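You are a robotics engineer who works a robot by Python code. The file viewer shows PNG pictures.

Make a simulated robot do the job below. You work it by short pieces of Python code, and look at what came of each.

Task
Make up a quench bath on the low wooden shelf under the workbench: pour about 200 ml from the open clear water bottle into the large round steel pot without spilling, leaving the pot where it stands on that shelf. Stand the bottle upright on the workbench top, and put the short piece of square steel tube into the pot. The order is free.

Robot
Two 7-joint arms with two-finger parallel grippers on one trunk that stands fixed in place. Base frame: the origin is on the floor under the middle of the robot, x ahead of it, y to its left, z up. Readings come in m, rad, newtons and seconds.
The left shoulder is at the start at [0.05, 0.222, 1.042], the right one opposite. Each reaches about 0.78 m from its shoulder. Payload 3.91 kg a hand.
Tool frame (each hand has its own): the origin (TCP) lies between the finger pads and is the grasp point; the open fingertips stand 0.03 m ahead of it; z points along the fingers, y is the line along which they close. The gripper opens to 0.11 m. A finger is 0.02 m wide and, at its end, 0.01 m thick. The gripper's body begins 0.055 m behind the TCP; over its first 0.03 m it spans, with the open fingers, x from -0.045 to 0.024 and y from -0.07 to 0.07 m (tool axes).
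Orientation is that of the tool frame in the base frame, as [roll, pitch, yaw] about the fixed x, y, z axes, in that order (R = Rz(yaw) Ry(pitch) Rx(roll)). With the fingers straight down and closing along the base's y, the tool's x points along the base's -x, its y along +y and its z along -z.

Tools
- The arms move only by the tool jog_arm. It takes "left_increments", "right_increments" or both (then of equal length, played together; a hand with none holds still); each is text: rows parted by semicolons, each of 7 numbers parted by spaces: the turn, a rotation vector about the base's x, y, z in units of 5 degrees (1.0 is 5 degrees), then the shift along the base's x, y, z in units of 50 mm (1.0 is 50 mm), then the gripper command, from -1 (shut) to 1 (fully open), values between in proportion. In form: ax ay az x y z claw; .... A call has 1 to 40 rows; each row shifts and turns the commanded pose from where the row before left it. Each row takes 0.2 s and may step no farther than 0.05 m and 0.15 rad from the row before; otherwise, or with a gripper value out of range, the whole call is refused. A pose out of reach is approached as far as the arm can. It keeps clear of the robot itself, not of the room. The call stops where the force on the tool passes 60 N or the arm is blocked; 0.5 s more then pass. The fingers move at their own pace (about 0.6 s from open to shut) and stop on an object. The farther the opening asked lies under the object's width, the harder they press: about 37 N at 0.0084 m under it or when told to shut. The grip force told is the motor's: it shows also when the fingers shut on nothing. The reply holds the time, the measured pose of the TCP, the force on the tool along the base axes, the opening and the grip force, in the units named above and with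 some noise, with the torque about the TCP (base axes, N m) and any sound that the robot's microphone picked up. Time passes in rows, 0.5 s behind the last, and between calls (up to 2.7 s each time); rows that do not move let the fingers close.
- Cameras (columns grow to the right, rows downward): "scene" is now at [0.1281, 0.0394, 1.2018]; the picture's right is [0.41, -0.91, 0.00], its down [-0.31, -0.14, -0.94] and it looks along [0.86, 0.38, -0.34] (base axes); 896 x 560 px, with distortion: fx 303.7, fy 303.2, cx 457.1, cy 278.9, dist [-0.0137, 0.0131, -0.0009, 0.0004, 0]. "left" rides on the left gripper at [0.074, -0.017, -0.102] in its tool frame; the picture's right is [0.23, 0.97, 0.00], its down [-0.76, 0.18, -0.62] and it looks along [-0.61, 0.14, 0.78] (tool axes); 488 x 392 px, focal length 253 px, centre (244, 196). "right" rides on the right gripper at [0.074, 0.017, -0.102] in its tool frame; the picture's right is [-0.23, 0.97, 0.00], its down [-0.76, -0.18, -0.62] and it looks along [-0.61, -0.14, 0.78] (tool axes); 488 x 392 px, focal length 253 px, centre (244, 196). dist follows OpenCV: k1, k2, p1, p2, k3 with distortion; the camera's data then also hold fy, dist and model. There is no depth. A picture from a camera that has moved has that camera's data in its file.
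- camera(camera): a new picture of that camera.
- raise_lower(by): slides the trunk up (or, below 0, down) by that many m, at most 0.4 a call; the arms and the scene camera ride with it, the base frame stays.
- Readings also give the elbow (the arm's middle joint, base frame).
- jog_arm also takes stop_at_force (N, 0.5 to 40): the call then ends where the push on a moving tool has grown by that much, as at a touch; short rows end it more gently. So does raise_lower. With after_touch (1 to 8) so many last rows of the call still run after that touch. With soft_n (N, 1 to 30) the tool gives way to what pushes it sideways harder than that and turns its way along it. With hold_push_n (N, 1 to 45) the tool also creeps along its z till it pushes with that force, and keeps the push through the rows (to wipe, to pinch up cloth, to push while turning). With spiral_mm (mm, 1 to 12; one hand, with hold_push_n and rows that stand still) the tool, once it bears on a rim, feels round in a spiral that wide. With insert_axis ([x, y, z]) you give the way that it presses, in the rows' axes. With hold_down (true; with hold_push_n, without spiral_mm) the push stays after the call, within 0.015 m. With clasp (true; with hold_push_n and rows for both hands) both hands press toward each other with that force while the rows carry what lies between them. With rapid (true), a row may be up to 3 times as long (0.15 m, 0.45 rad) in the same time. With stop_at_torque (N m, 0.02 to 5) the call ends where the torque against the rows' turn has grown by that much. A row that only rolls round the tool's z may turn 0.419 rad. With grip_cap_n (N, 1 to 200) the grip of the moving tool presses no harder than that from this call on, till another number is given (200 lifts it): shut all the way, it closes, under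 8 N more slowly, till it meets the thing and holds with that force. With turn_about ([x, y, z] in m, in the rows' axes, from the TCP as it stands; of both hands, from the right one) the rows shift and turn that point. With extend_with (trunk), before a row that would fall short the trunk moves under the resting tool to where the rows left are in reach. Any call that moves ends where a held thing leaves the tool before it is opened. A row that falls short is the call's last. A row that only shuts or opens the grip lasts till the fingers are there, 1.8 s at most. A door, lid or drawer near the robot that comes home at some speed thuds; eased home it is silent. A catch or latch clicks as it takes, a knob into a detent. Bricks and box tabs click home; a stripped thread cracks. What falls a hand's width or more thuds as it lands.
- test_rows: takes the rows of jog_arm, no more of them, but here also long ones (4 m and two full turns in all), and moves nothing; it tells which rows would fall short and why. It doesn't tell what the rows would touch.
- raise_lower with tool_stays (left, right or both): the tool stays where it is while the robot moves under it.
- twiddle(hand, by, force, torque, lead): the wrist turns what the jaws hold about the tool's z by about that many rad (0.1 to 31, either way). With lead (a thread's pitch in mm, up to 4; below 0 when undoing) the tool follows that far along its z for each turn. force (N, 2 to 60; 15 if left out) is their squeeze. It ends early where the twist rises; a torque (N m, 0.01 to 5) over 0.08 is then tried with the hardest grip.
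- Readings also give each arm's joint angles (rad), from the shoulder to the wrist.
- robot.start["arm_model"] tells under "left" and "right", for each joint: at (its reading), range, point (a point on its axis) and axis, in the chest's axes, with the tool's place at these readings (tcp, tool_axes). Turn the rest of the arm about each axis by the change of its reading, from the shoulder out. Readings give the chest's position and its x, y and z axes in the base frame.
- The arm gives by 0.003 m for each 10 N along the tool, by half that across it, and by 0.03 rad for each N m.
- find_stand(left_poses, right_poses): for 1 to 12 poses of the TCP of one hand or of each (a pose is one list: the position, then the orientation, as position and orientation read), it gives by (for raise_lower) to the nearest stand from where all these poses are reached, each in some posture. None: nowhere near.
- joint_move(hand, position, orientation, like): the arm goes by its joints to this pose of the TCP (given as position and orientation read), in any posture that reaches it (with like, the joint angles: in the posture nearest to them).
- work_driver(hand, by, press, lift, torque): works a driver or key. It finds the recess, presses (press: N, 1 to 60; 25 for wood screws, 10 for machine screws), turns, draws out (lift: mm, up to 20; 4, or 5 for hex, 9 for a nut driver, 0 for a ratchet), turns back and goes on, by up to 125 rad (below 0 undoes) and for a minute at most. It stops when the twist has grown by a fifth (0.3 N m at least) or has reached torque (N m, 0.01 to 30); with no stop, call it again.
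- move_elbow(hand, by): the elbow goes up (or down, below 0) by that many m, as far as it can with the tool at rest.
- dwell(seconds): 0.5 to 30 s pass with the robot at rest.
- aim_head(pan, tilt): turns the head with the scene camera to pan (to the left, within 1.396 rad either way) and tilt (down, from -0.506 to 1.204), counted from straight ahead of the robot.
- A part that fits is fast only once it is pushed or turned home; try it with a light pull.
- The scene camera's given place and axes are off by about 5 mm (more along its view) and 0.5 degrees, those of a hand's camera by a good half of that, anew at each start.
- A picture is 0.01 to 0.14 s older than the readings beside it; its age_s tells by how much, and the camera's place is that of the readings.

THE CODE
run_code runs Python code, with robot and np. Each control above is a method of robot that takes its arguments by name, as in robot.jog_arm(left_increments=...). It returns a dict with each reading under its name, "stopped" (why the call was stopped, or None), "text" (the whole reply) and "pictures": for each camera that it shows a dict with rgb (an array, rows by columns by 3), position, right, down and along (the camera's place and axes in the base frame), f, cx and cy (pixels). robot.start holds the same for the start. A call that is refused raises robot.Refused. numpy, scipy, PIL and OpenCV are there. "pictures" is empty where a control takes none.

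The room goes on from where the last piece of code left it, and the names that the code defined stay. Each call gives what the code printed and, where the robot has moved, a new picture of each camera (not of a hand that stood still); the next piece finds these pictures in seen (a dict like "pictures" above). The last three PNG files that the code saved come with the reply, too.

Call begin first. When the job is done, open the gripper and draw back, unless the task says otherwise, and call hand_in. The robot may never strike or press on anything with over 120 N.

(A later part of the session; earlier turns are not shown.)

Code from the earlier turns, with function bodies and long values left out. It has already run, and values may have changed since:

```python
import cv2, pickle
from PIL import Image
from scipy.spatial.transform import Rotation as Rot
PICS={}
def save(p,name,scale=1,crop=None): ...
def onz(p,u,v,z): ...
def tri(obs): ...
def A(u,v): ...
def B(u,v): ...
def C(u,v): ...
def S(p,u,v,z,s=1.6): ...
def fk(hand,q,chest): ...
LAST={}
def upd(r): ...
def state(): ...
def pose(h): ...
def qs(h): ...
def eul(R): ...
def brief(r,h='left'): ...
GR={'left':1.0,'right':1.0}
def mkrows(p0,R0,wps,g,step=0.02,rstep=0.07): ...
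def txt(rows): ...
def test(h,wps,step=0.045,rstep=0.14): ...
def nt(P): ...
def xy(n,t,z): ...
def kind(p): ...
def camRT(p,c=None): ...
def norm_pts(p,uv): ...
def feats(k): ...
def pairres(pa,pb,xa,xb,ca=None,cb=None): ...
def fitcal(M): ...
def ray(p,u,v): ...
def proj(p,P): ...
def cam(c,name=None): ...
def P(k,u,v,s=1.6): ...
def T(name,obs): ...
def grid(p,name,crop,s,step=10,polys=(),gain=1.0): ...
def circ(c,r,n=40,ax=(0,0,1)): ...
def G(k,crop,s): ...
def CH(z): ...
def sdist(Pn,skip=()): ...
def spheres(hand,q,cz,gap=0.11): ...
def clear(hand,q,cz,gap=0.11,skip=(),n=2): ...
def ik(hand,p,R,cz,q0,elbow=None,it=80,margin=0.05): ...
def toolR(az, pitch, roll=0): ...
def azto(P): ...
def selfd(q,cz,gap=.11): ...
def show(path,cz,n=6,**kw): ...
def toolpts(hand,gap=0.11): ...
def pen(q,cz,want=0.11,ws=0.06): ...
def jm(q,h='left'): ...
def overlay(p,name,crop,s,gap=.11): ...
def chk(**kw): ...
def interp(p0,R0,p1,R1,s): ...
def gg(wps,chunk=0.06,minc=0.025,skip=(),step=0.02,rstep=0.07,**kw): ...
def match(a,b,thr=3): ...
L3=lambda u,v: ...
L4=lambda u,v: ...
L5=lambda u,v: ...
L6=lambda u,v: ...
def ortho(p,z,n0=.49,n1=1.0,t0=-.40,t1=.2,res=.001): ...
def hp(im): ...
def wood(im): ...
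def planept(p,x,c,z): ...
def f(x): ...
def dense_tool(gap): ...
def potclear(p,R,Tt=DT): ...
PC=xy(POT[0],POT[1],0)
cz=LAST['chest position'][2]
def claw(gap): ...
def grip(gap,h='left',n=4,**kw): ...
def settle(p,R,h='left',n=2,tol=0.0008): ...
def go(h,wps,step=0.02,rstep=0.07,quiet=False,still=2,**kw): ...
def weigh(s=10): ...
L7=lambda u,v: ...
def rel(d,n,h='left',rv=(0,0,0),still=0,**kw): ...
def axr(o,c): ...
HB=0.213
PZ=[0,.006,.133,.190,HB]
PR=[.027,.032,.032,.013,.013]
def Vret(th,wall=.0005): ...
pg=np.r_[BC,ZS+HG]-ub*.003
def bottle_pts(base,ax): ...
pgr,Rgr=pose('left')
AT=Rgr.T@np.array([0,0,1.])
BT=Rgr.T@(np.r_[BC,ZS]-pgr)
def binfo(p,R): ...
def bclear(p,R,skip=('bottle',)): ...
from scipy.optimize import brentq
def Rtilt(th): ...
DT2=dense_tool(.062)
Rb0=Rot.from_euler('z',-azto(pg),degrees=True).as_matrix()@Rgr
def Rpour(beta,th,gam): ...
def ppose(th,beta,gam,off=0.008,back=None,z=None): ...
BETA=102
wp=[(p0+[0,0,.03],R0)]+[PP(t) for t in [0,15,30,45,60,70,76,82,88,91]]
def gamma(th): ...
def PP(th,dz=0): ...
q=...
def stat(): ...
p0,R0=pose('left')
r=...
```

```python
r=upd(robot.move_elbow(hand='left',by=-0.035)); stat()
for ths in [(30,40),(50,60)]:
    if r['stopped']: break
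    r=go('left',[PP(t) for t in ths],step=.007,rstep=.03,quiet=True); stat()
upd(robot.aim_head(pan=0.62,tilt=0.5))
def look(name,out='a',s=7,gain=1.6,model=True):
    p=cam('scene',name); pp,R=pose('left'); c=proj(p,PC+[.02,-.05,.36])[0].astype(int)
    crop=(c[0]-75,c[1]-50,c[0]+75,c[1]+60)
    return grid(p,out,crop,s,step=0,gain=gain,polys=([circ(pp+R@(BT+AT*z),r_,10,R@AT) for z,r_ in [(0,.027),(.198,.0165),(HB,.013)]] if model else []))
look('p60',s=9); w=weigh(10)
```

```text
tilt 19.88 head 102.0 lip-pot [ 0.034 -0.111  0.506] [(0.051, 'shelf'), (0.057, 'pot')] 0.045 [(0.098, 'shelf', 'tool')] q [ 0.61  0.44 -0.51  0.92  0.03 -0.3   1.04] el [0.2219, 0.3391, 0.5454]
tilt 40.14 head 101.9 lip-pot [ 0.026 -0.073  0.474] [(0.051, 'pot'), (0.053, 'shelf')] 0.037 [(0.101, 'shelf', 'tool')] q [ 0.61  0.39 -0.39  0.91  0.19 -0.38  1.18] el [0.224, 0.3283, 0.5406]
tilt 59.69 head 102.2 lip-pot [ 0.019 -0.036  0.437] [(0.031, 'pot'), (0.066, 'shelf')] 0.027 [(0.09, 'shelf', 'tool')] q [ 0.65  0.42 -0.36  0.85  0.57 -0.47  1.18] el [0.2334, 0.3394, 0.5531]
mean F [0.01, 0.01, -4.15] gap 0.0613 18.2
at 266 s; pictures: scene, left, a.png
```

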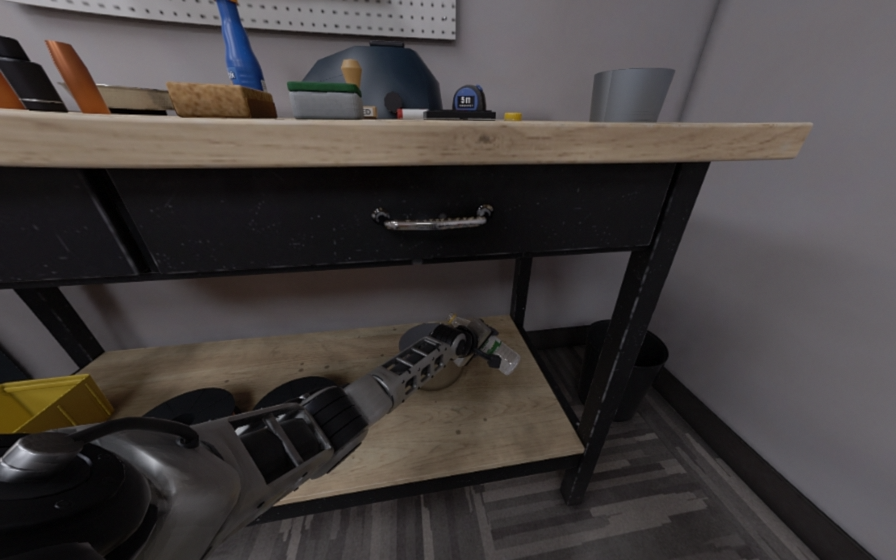

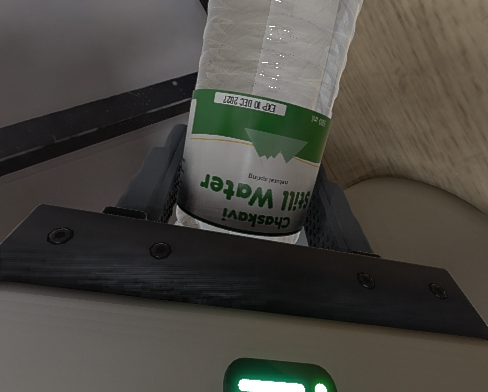

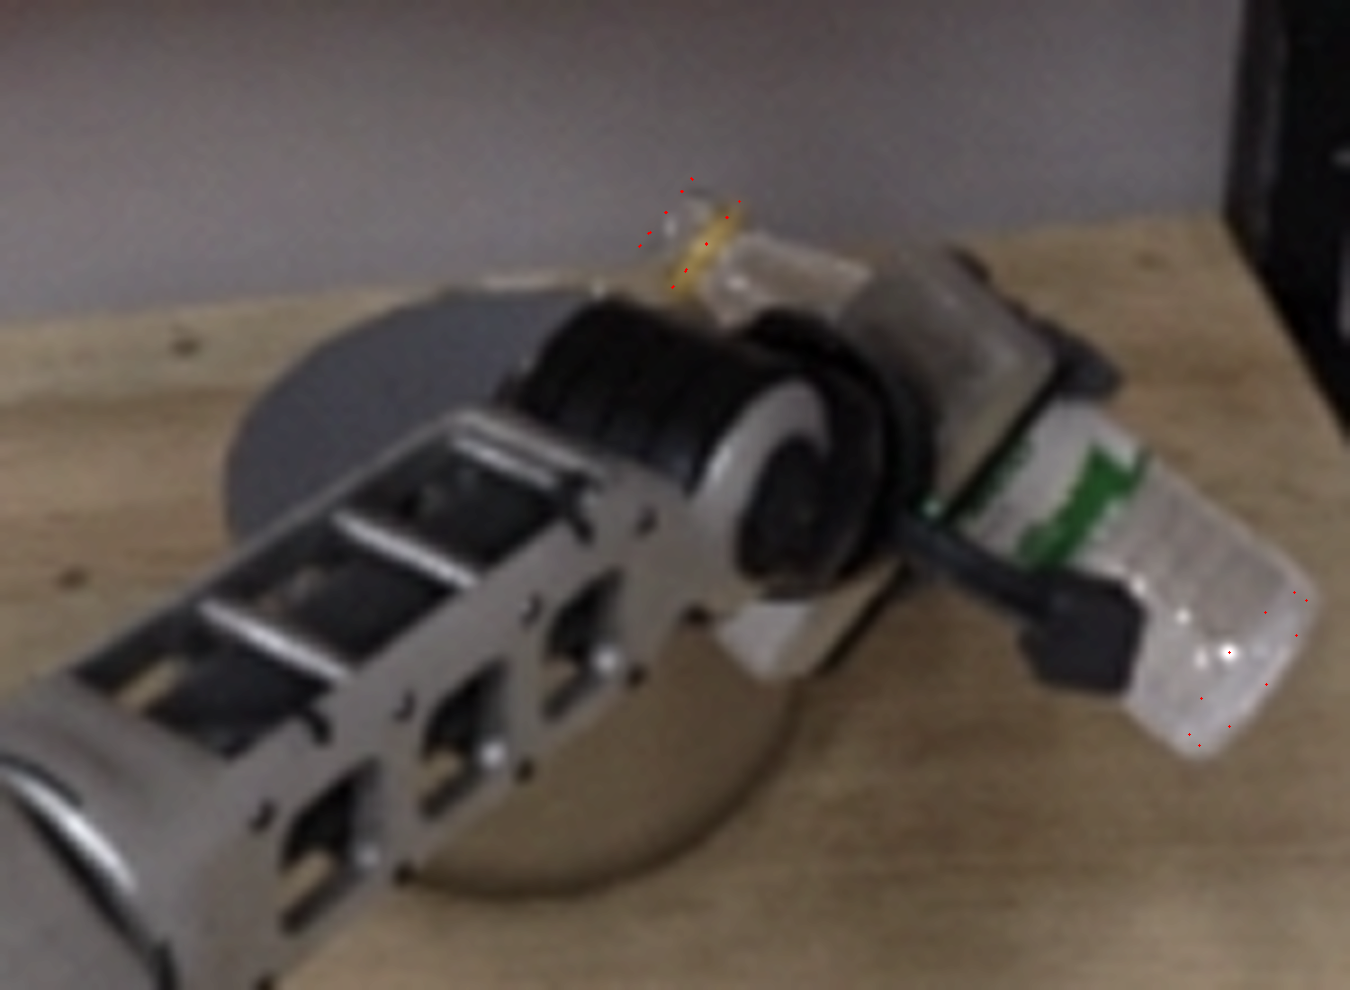

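```python
r=go('left',[PP(t) for t in (65,69,73)],step=.005,rstep=.025,quiet=True); stat(); print(LAST['left_force'])
w=weigh(3)
if w>3.8: w=weigh(8)
look('p73',s=9)
def Vlev(th,hd):
    z=np.linspace(.003,HB,300); r_=np.interp(z,PZ,PR)-.001; t=np.radians(th)
    h=np.clip((-.011+(HB-z)/np.tan(t)+hd/np.sin(t))/r_,-1,1)
    return float(np.sum(r_**2*(np.pi/2+np.arcsin(h)+h*np.sqrt(1-h*h)))*(z[1]-z[0])*1e6)
def Qw(h,Cd):
    if h<=0: return 0
    y=np.linspace(0,min(h,.022),30); return Cd*np.trapezoid(2*np.sqrt(np.maximum(y*(.022-y),0))*np.sqrt(2*9.81*np.maximum(h-y,0)),y)*1e6
def sim(V,ts,ths,Cd=.6,dth=0):
    qm=0
    for t in np.arange(0,ts[-1],.04):
        th=np.interp(t,ts,ths)+dth
        if V>Vlev(th,0):
            h=brentq(lambda h:Vlev(th,h)-V,0,.2); Q=Qw(h,Cd); qm=max(qm,Q); V-=Q*.04
    return V,qm
print(Vlev(0.01,0),[round(Vlev(t,0)) for t in (73,76,80,84,86,88)])
for top in (82,84,86,88):
    for hold in (1,2):
        tu=(top-73)/5; ts=[0,tu,tu+hold,tu+hold+(top-72)/10]
        print(top,hold,[np.round(sim(405,ts,[73,top,top,72],Cd)) for Cd in (.6,1.0,2.0)])
```

```text
tilt 73.45 head 101.5 lip-pot [ 0.016 -0.023  0.407] [(0.018, 'pot'), (0.08, 'shelf')] 0.029 [(0.087, 'shelf', 'tool')] q [ 0.7   0.44 -0.3   0.76  0.9  -0.57  1.07] el [0.2435, 0.3415, 0.5644]
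[0.8, 0.0, -4.5]
mean F [0.08, 0.17, -4.23] gap 0.0613 17.8
mean F [0.02, 0.01, -4.08] gap 0.0613 17.8
491.0716558767967 [436, 410, 348, 262, 217, 172]
82 1 [array([377.,  22.]), array([366.,  33.]), array([350.,  53.])]
82 2 [array([366.,  22.]), array([353.,  33.]), array([338.,  53.])]
84 1 [array([353.,  36.]), array([336.,  51.]), array([313.,  74.])]
84 2 [array([337.,  36.]), array([319.,  51.]), array([298.,  74.])]
86 1 [array([324.,  50.]), array([301.,  68.]), array([272.,  90.])]
86 2 [array([303.,  50.]), array([280.,  68.]), array([255.,  90.])]
88 1 [array([291.,  63.]), array([262.,  81.]), array([228., 100.])]
88 2 [array([266.,  63.]), array([239.,  81.]), array([210., 100.])]
at 281 s; pictures: scene, left, a.png
```

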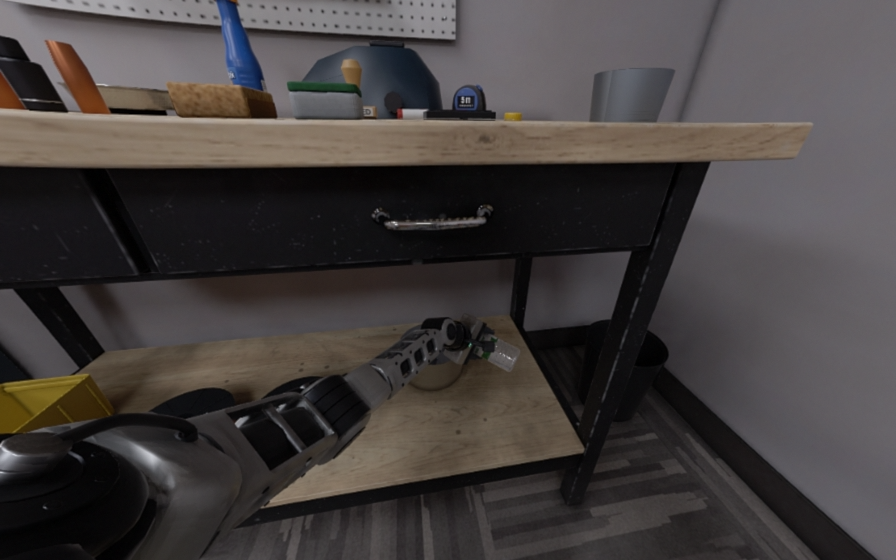

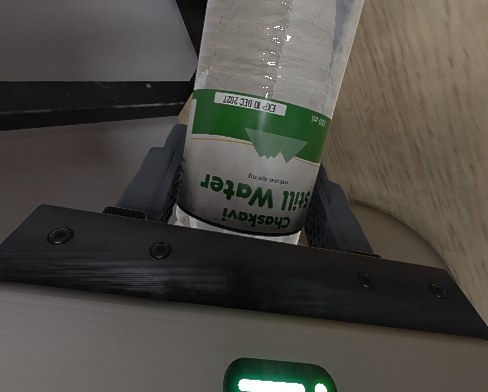

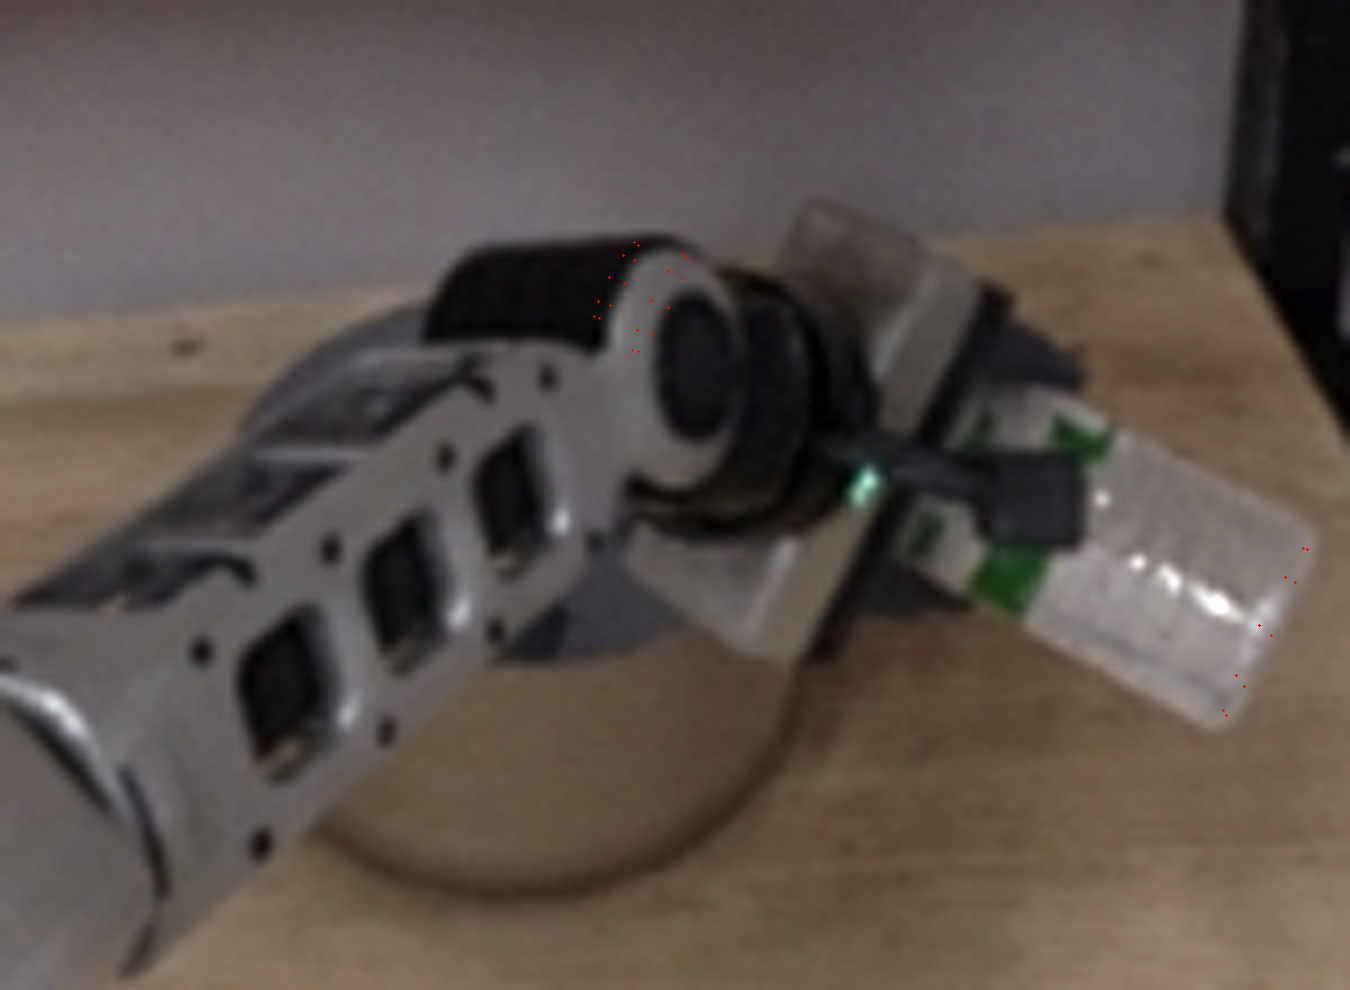

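```python
LOG=[]
def cycle(top,hold,end=72,up=1.0,down=2.0):
    p0,R0=pose('left'); th0=binfo(p0,R0)[0]
    nu=int(np.ceil((top-th0)/up)); nd=int(np.ceil((top-end)/down)); nh=int(round(hold/.2))
    ths=list(np.linspace(th0,top,nu+1)[1:])+[top]*nh+list(np.linspace(top,end,nd+1)[1:])
    rows=[]
    for th in ths:
        p,R=PP(th); rows.append(list(Rot.from_matrix(R@R0.T).as_rotvec()/np.radians(5))+list((p-p0)/.05)+[GR['left']]); p0,R0=p,R
    assert len(rows)<=40,len(rows)
    t_=robot.test_rows(left_increments=txt(rows))['text']; print(t_); assert 'every row' in t_
    t0=LAST['t']; r=upd(robot.jog_arm(left_increments=txt(rows))); brief(r); print('rows',len(rows),'dt',r['t']-t0); stat()
    return np.arange(len(ths)+1)*.2,[th0]+ths
ts,ths=cycle(84,2.4)
upd(robot.dwell(seconds=1.5)); w=weigh(20); LOG.append((ts,ths,w)); print('poured ml',(4.12-w)/9.81*1000)
look('c1',s=9)
```

```text
every row is in reach
t 286.8 stop None pos [0.6681, 0.3673, 0.3869] ori [-2.24, 0.05, -1.712] F [0.6, 0.1, -3.2] T [0.09, 0.0, -0.01] gap 0.0613 17.5 q [0.698, 0.431, -0.309, 0.771, 0.843, -0.564, 1.108] elb [0.2391, 0.3418, 0.5628] chest 0.7584
   ["left joints allow a turn about the tool's z of: [4.538, -3.491]", 'stops so far: 1']
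rows 29 dt 6.199999999999989
tilt 71.93 head 102.3 lip-pot [ 0.014 -0.022  0.411] [(0.019, 'pot'), (0.079, 'shelf')] 0.027 [(0.087, 'shelf', 'tool')] q [ 0.7   0.43 -0.31  0.77  0.84 -0.56  1.11] el [0.2391, 0.3418, 0.5628]
mean F [0.01, 0.04, -3.32] gap 0.0613 17.6
poured ml 81.5494393476045
at 309 s; pictures: scene, a.png
```

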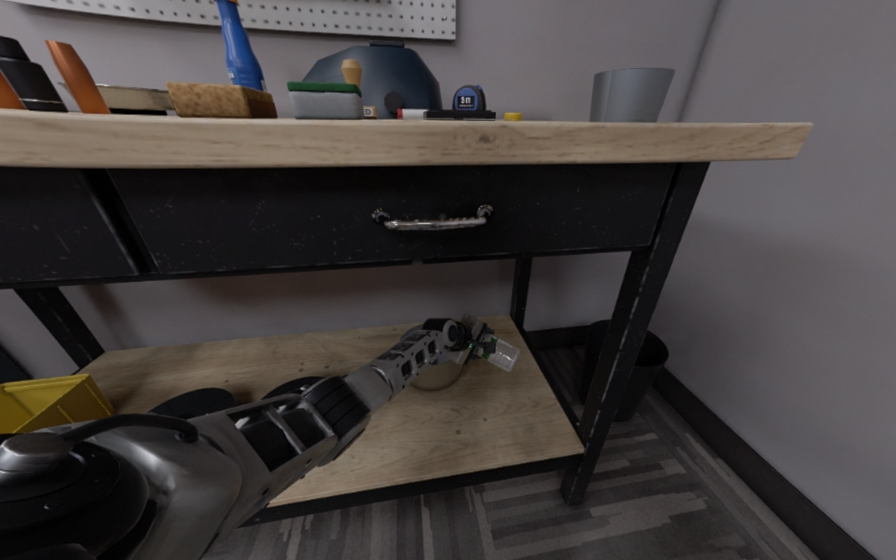

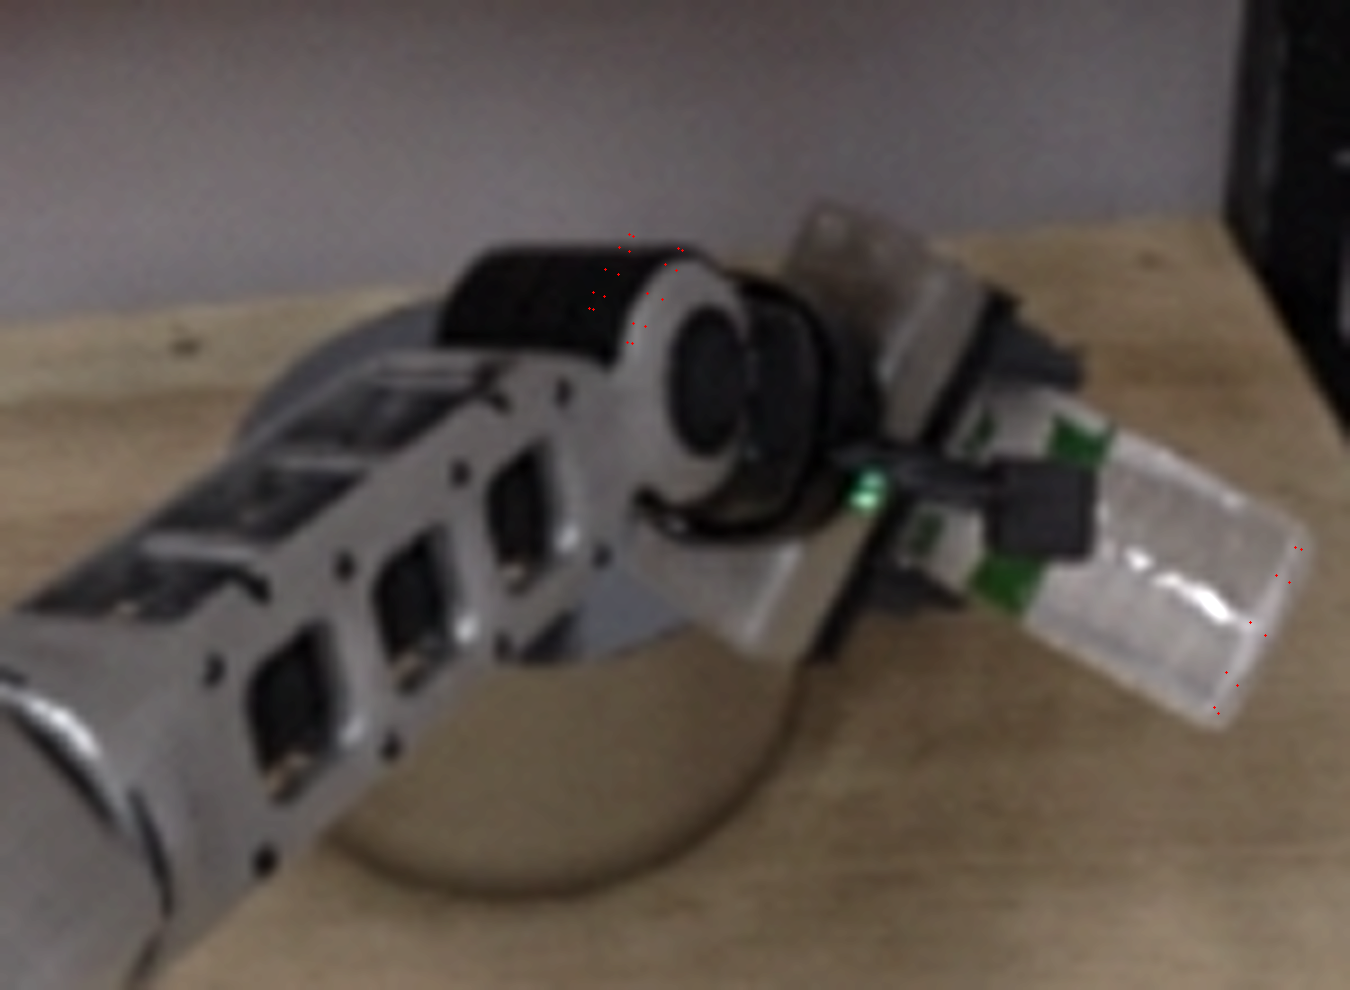

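```python
p=cam('left','c1L'); grid(p,'a',(150,0,488,280),3.5,step=0,gain=1.6)
hyp=[]
for dth in (-2,-1,0,1,2):
    try:
        Cd=brentq(lambda c:sim(405,LOG[0][0],LOG[0][1],c,dth)[0]-(405-82),.1,20,xtol=.01); hyp.append((Cd,dth))
    except Exception as e: print(e)
print(hyp)
def prof(top,hold,th0=72,end=72,up=1.0,down=2.0):
    nu=int(np.ceil((top-th0)/up)); nd=int(np.ceil((top-end)/down)); nh=int(round(hold/.2))
    ths=[th0]+list(np.linspace(th0,top,nu+1)[1:])+[top]*nh+list(np.linspace(top,end,nd+1)[1:]); return np.arange(len(ths))*.2,ths
for top in (88,89,90):
    for hold in (1.6,2.4,3.2):
        print(top,hold,[(round(405-v),round(q_)) for v,q_ in [sim(323,*prof(top,hold,up=1.3),Cd,dth) for Cd,dth in hyp]])
```

```text
[(3.9537912183524284, -2), (1.4100838091887593, -1), (0.7677603857626117, 0), (0.4908000982912731, 1), (0.34362412562577704, 2)]
88 1.6 [(164, 92), (158, 62), (155, 49), (153, 41), (152, 37)]
88 2.4 [(170, 92), (169, 62), (168, 49), (167, 41), (166, 37)]
88 3.2 [(174, 92), (176, 62), (177, 49), (178, 41), (178, 37)]
89 1.6 [(186, 107), (178, 74), (173, 58), (169, 49), (166, 42)]
89 2.4 [(192, 107), (190, 74), (187, 58), (185, 49), (182, 42)]
89 3.2 [(196, 107), (197, 74), (197, 58), (196, 49), (195, 42)]
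90 1.6 [(208, 123), (199, 88), (191, 68), (185, 56), (180, 48)]
90 2.4 [(215, 123), (211, 88), (206, 68), (202, 56), (198, 48)]
90 3.2 [(219, 123), (219, 88), (217, 68), (215, 56), (212, 48)]
at 309 s; pictures: a.png
```

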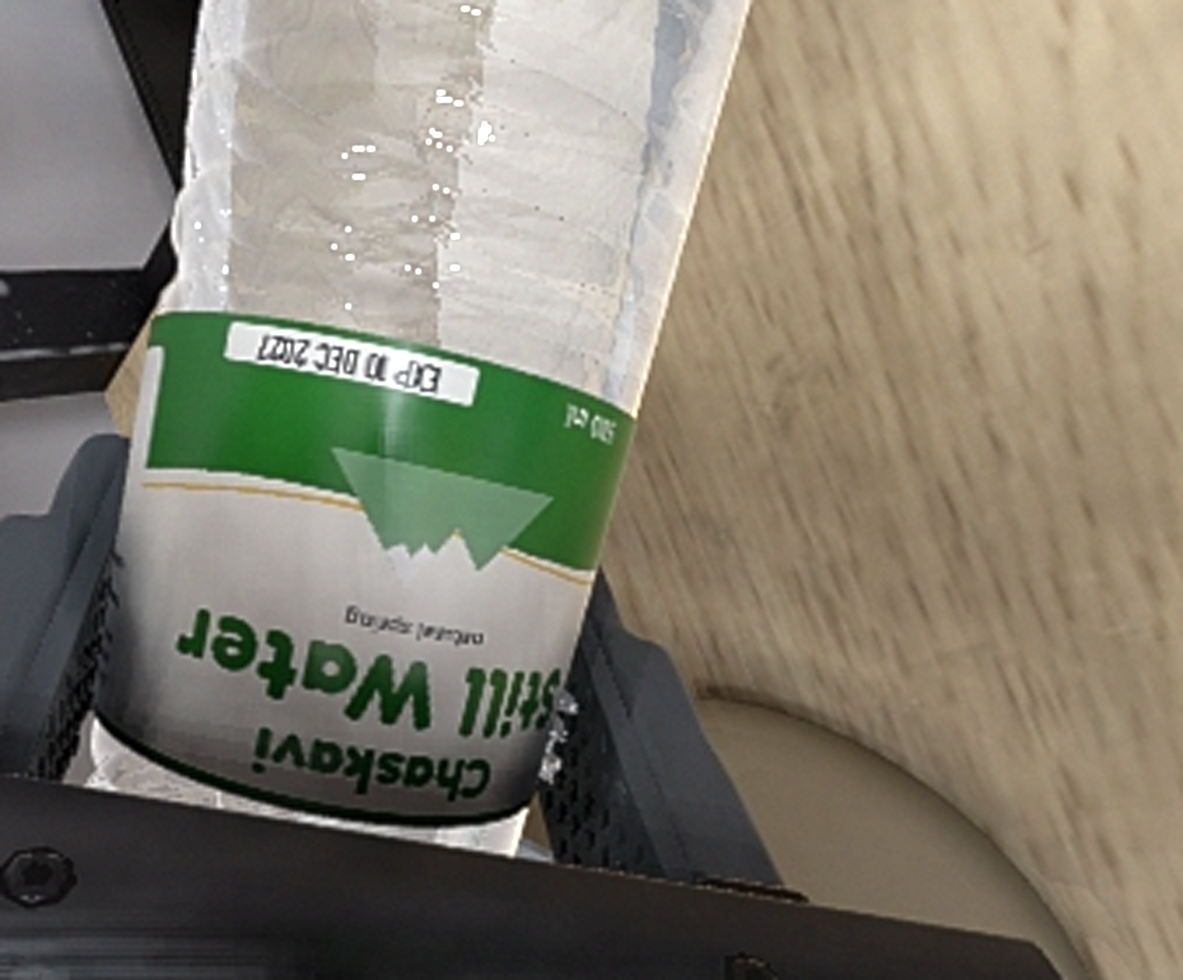

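```python
print(seen.keys())
ims=[grid(PICS['B7'],None,(280,150,350,250),7,step=0,gain=2.5),grid(PICS['c1L'],None,(280,150,350,250),7,step=0,gain=2.0)]
if 'left' in seen: ims.append(grid(seen['left'],None,(280,150,350,250),7,step=0,gain=2.0))
Image.fromarray(np.hstack(ims)).save('a.png')
d=cv2.absdiff(cv2.GaussianBlur(PICS['p73']['rgb'],(0,0),.8),cv2.GaussianBlur(PICS['c1']['rgb'],(0,0),.8))
save(np.clip(d.astype(int)*6,0,255).astype(np.uint8),'b',5,(350,290,600,460))
```

```text
dict_keys(['scene', 'right', 'left'])
at 309 s; pictures: a.png, b.png
```

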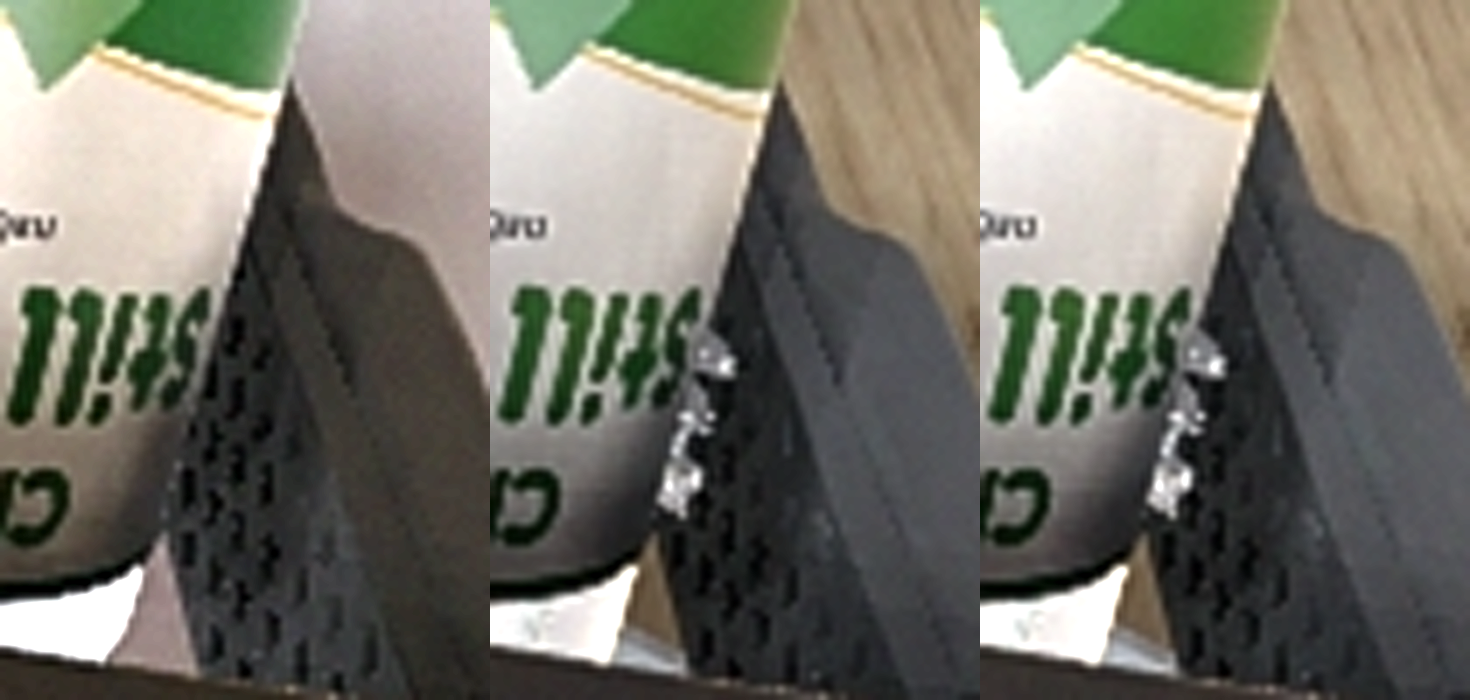

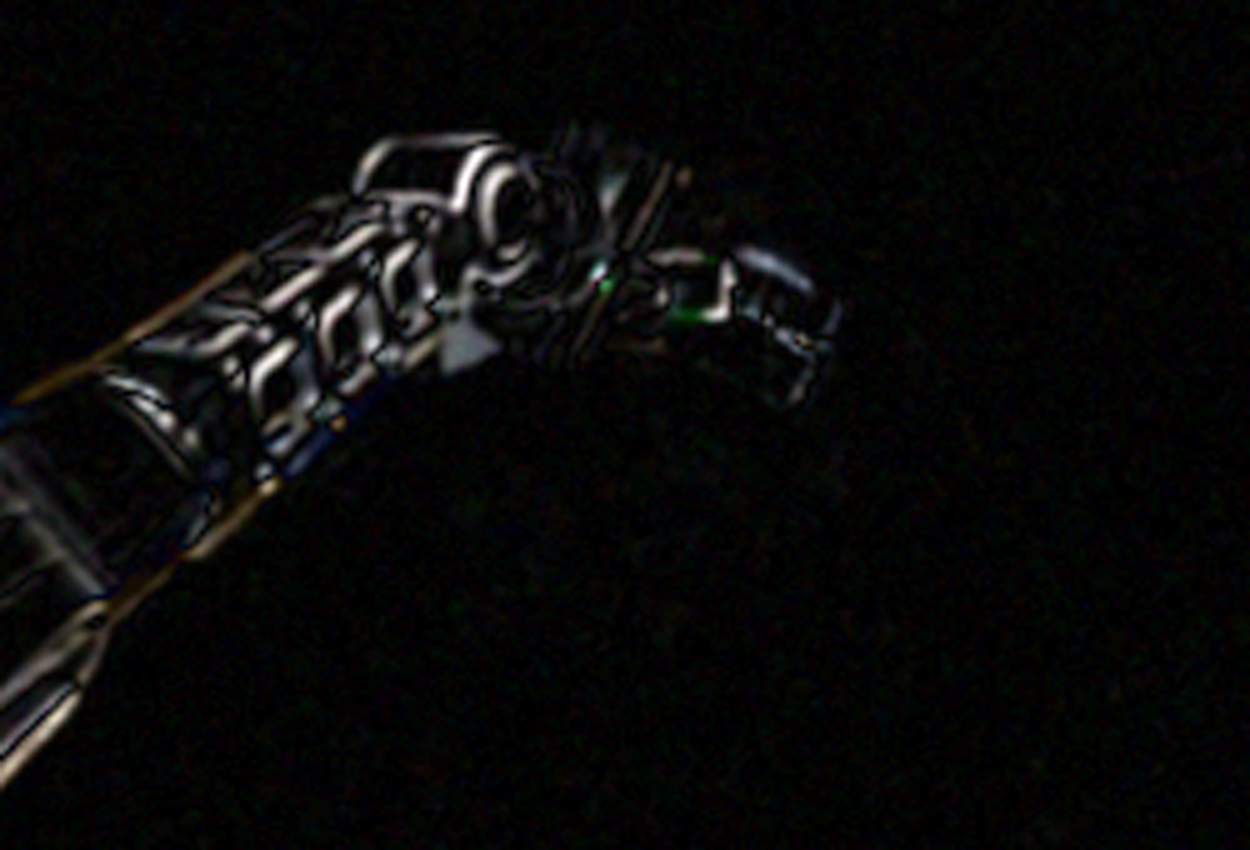

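```python
o1=ortho(PICS['L5'],.248,.62,.92,-.38,-.08,.0006)[0]; o2=ortho(PICS['c1L'],.248,.62,.92,-.38,-.08,.0006)[0]; o3=ortho(PICS['c1'],.248,.62,.92,-.38,-.08,.0006)[0]
im=np.clip(np.hstack([o1,o2,o3])*1.5,0,255).astype(np.uint8)
pp,R=pose('left'); fn=nt(pp+R@[0,.035,0])
for k in range(3): cv2.circle(im,(int((-.08-fn[1])/.0006)+k*o1.shape[1],int((.92-fn[0])/.0006)),25,(255,0,0),1)
Image.fromarray(im).save('a.png')
for top in (90,90.5,91):
    for hold in (1.8,2.0,2.2,2.4,2.6):
        print(top,hold,[(round(405-v),round(q_)) for v,q_ in [sim(323,*prof(top,hold,up=2,down=3),Cd,dth) for Cd,dth in hyp]])
```

```text
90 1.8 [(209, 164), (199, 104), (191, 77), (184, 62), (178, 52)]
90 2.0 [(211, 164), (203, 104), (195, 77), (189, 62), (183, 52)]
90 2.2 [(213, 164), (206, 104), (199, 77), (193, 62), (187, 52)]
90 2.4 [(214, 164), (209, 104), (203, 77), (197, 62), (192, 52)]
90 2.6 [(215, 164), (211, 104), (206, 77), (201, 62), (196, 52)]
90.5 1.8 [(221, 165), (210, 109), (201, 81), (193, 65), (186, 54)]
90.5 2.0 [(223, 165), (214, 109), (206, 81), (198, 65), (191, 54)]
90.5 2.2 [(224, 165), (217, 109), (210, 81), (203, 65), (196, 54)]
90.5 2.4 [(226, 165), (220, 109), (213, 81), (207, 65), (201, 54)]
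90.5 2.6 [(227, 165), (222, 109), (217, 81), (211, 65), (205, 54)]
91 1.8 [(232, 175), (221, 117), (210, 87), (201, 69), (193, 57)]
91 2.0 [(234, 175), (224, 117), (215, 87), (206, 69), (198, 57)]
91 2.2 [(235, 175), (228, 117), (219, 87), (211, 69), (203, 57)]
91 2.4 [(237, 175), (231, 117), (223, 87), (216, 69), (208, 57)]
91 2.6 [(238, 175), (233, 117), (227, 87), (220, 69), (213, 57)]
at 309 s; pictures: a.png
```

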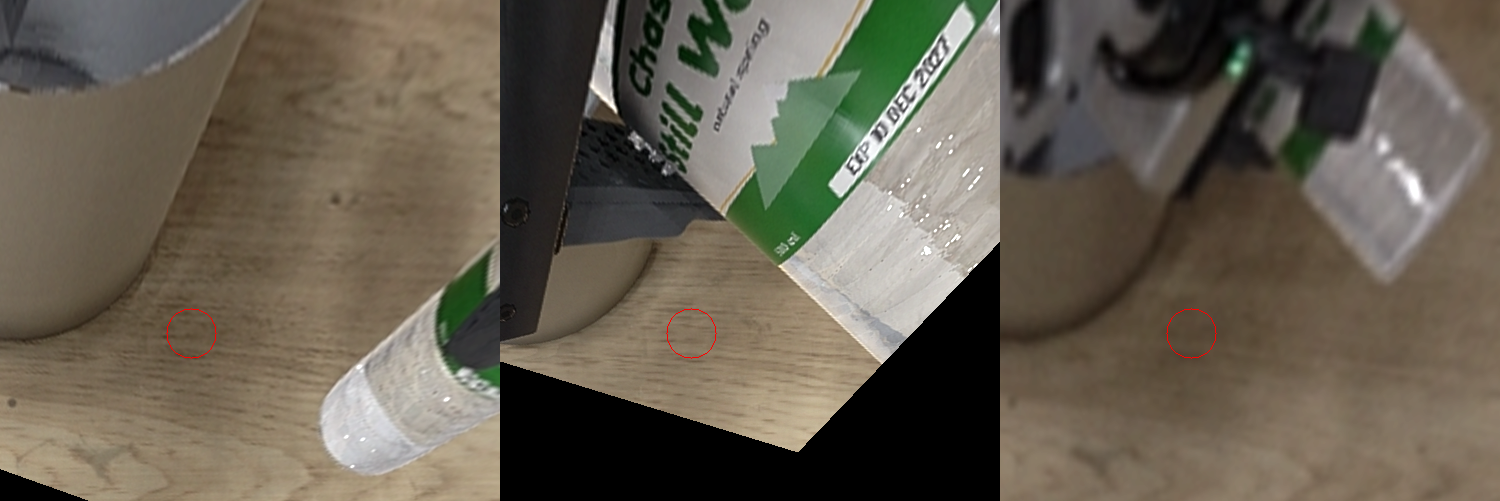

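```python
ts,ths=cycle(90,2.2,end=70,up=1.7,down=3.0)
upd(robot.dwell(seconds=1.5)); w=weigh(30); LOG.append((ts,ths,w)); print('poured ml',(4.12-w)/9.81*1000)
p=cam('left','c2L'); grid(p,'b',(150,0,488,280),3.5,step=0,gain=1.6)
look('c2',s=9,model=False)
```

```text
every row is in reach
t 315.0 stop None pos [0.6677, 0.3663, 0.3872] ori [-2.236, 0.086, -1.725] F [0.2, 0.4, -1.8] T [0.07, 0.04, -0.03] gap 0.0612 17.9 q [0.688, 0.429, -0.309, 0.785, 0.813, -0.55, 1.101] elb [0.238, 0.339, 0.5584] chest 0.7584
   ["left joints allow a turn about the tool's z of: [6.283, -3.491]", 'stops so far: 1']
rows 29 dt 6.300000000000011
tilt 70.08 head 101.8 lip-pot [ 0.015 -0.023  0.415] [(0.021, 'pot'), (0.077, 'shelf')] 0.026 [(0.086, 'shelf', 'tool')] q [ 0.69  0.43 -0.31  0.78  0.81 -0.55  1.1 ] el [0.238, 0.339, 0.5584]
mean F [-0.03, -0.02, -2.18] gap 0.0612 17.4
poured ml 197.75739041794085
at 347 s; pictures: scene, b.png, a.png
```

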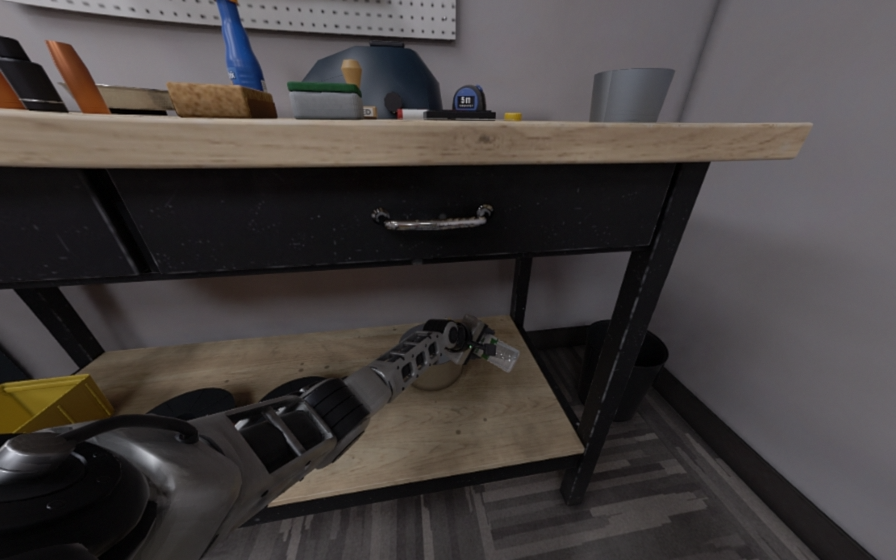

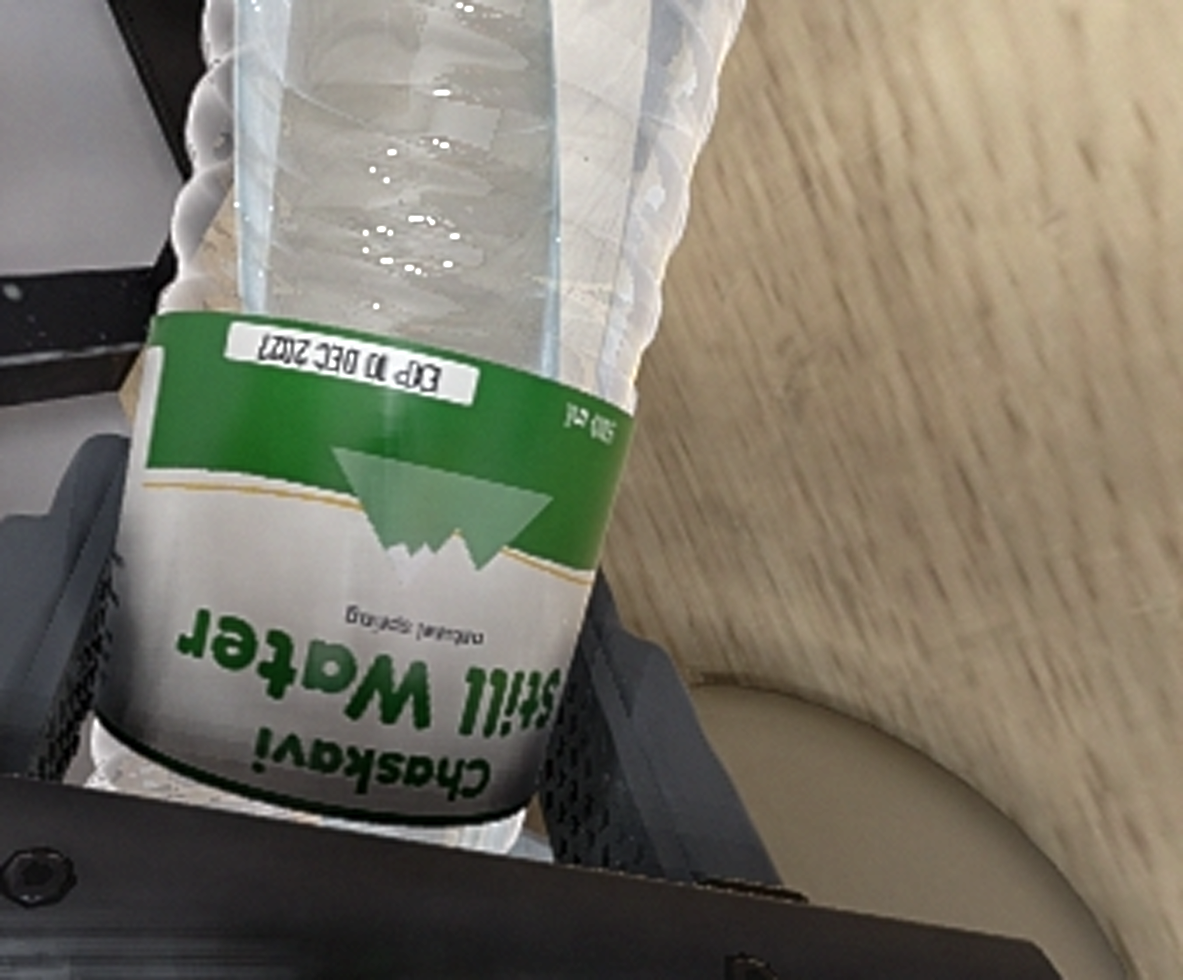

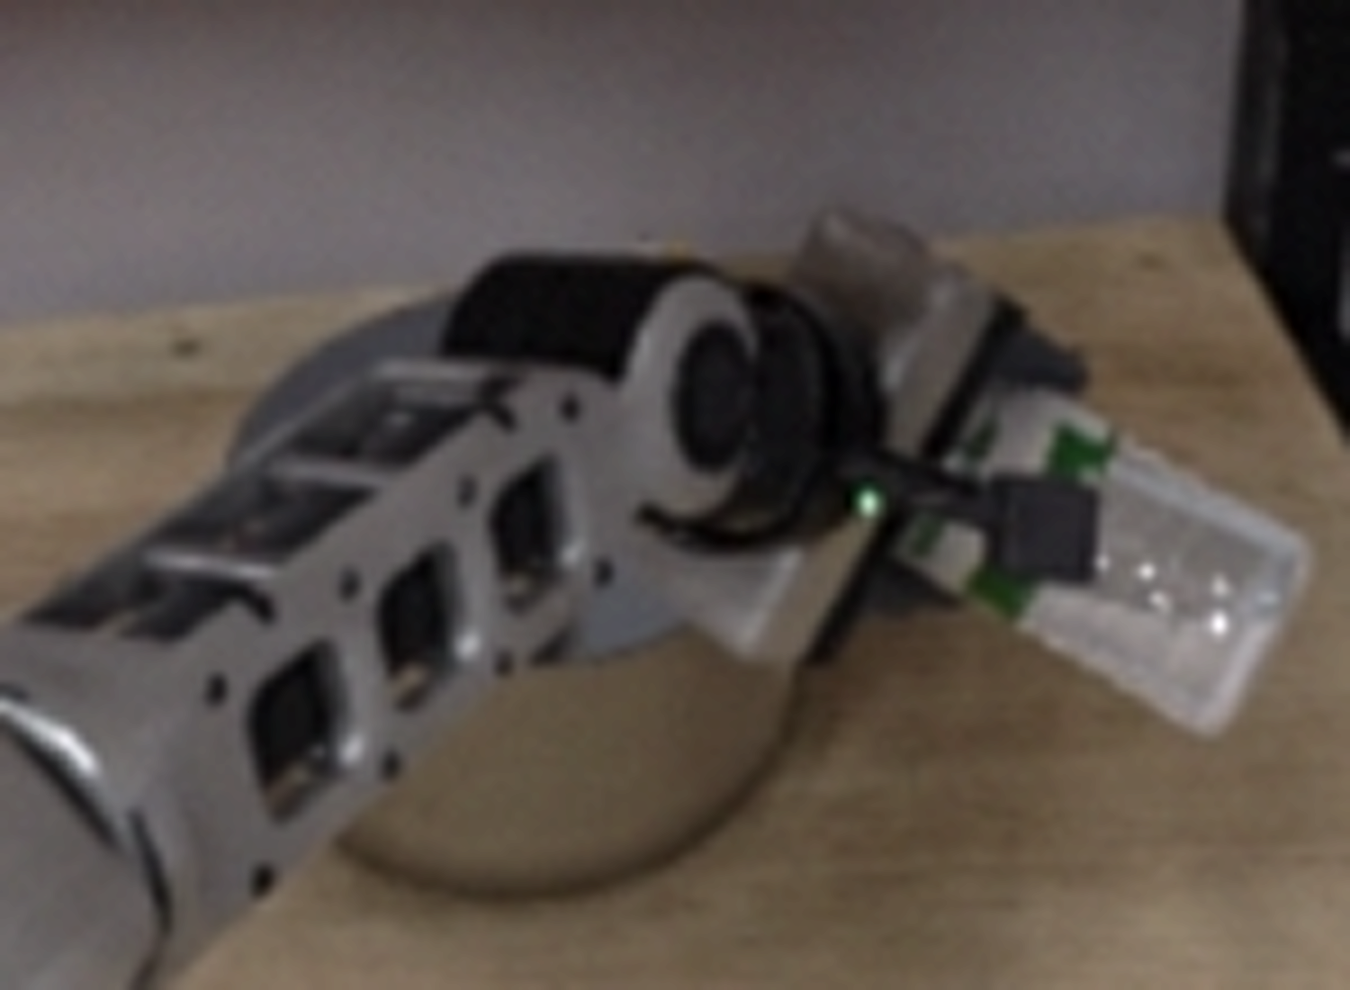

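```python
for ths in [(65,60,50,40),(30,20,10,0)]:
    r=go('left',[PP(t,dz=.004) for t in ths],step=.008,rstep=.04,quiet=True); stat()
    if r['stopped']: break
def ony(p,u,v,y):
    o,d=ray(p,u,v); return o+d*(y-o[1])/d[1]
for k,uv,czz in [('b1',(690,760),.758),('l3',(728,735),.903),('s5',(675,740),1.04)]:
    print(czz,[ony(*P(k,*uv),y) for y in (.11,.14,.17)])
for nme,uv in dict(cardR0=(867,277),cardR1=(851,237),cupbase=(1040,254),cupL=(995,228),cupR=(1090,240),cap=(892,180),pad=(860,206)).items(): print(nme,nt(onz(*P('s6',*uv),.902)))
T('cup top',[P('s6',1072,174),P('h2',917,256),P('s5',770,140),P('l3',1020,9)])
```

```text
tilt 39.99 head 102.1 lip-pot [ 0.027 -0.075  0.478] [(0.054, 'pot'), (0.056, 'shelf')] 0.041 [(0.105, 'shelf', 'tool')] q [ 0.61  0.39 -0.38  0.92  0.18 -0.39  1.18] el [0.2221, 0.3267, 0.5412]
tilt 0.21 head -104.0 lip-pot [ 0.041 -0.167  0.528] [(0.037, 'pot'), (0.066, 'shelf')] 0.057 [(0.092, 'drawer', 'upper')] q [ 0.69  0.58 -0.77  0.98  0.13 -0.29  0.81] el [0.2238, 0.3713, 0.5708]
0.758 [array([0.1917, 0.11  , 0.5193]), array([0.2248, 0.14  , 0.3541]), array([0.258 , 0.17  , 0.1889])]
0.903 [array([0.204 , 0.11  , 0.4511]), array([0.2503, 0.14  , 0.1723]), array([ 0.2965,  0.17  , -0.1064])]
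1.04 [array([0.1896, 0.11  , 0.4857]), array([0.2147, 0.14  , 0.2496]), array([0.2398, 0.17  , 0.0134])]
cardR0 [ 0.5136 -0.1739  0.902 ]
cardR1 [ 0.588  -0.1733  0.902 ]
cupbase [ 0.5515 -0.3553  0.902 ]
cupL [ 0.6047 -0.3305  0.902 ]
cupR [ 0.5776 -0.4193  0.902 ]
cap [ 0.7247 -0.2499  0.902 ]
pad [ 0.6569 -0.1969  0.902 ]
cup top [0.6719 0.1519 0.963 ] nt [ 0.5825 -0.3676  0.963 ] [0.0007 0.0008 0.0013 0.0002]
at 356 s; pictures: scene, left
```

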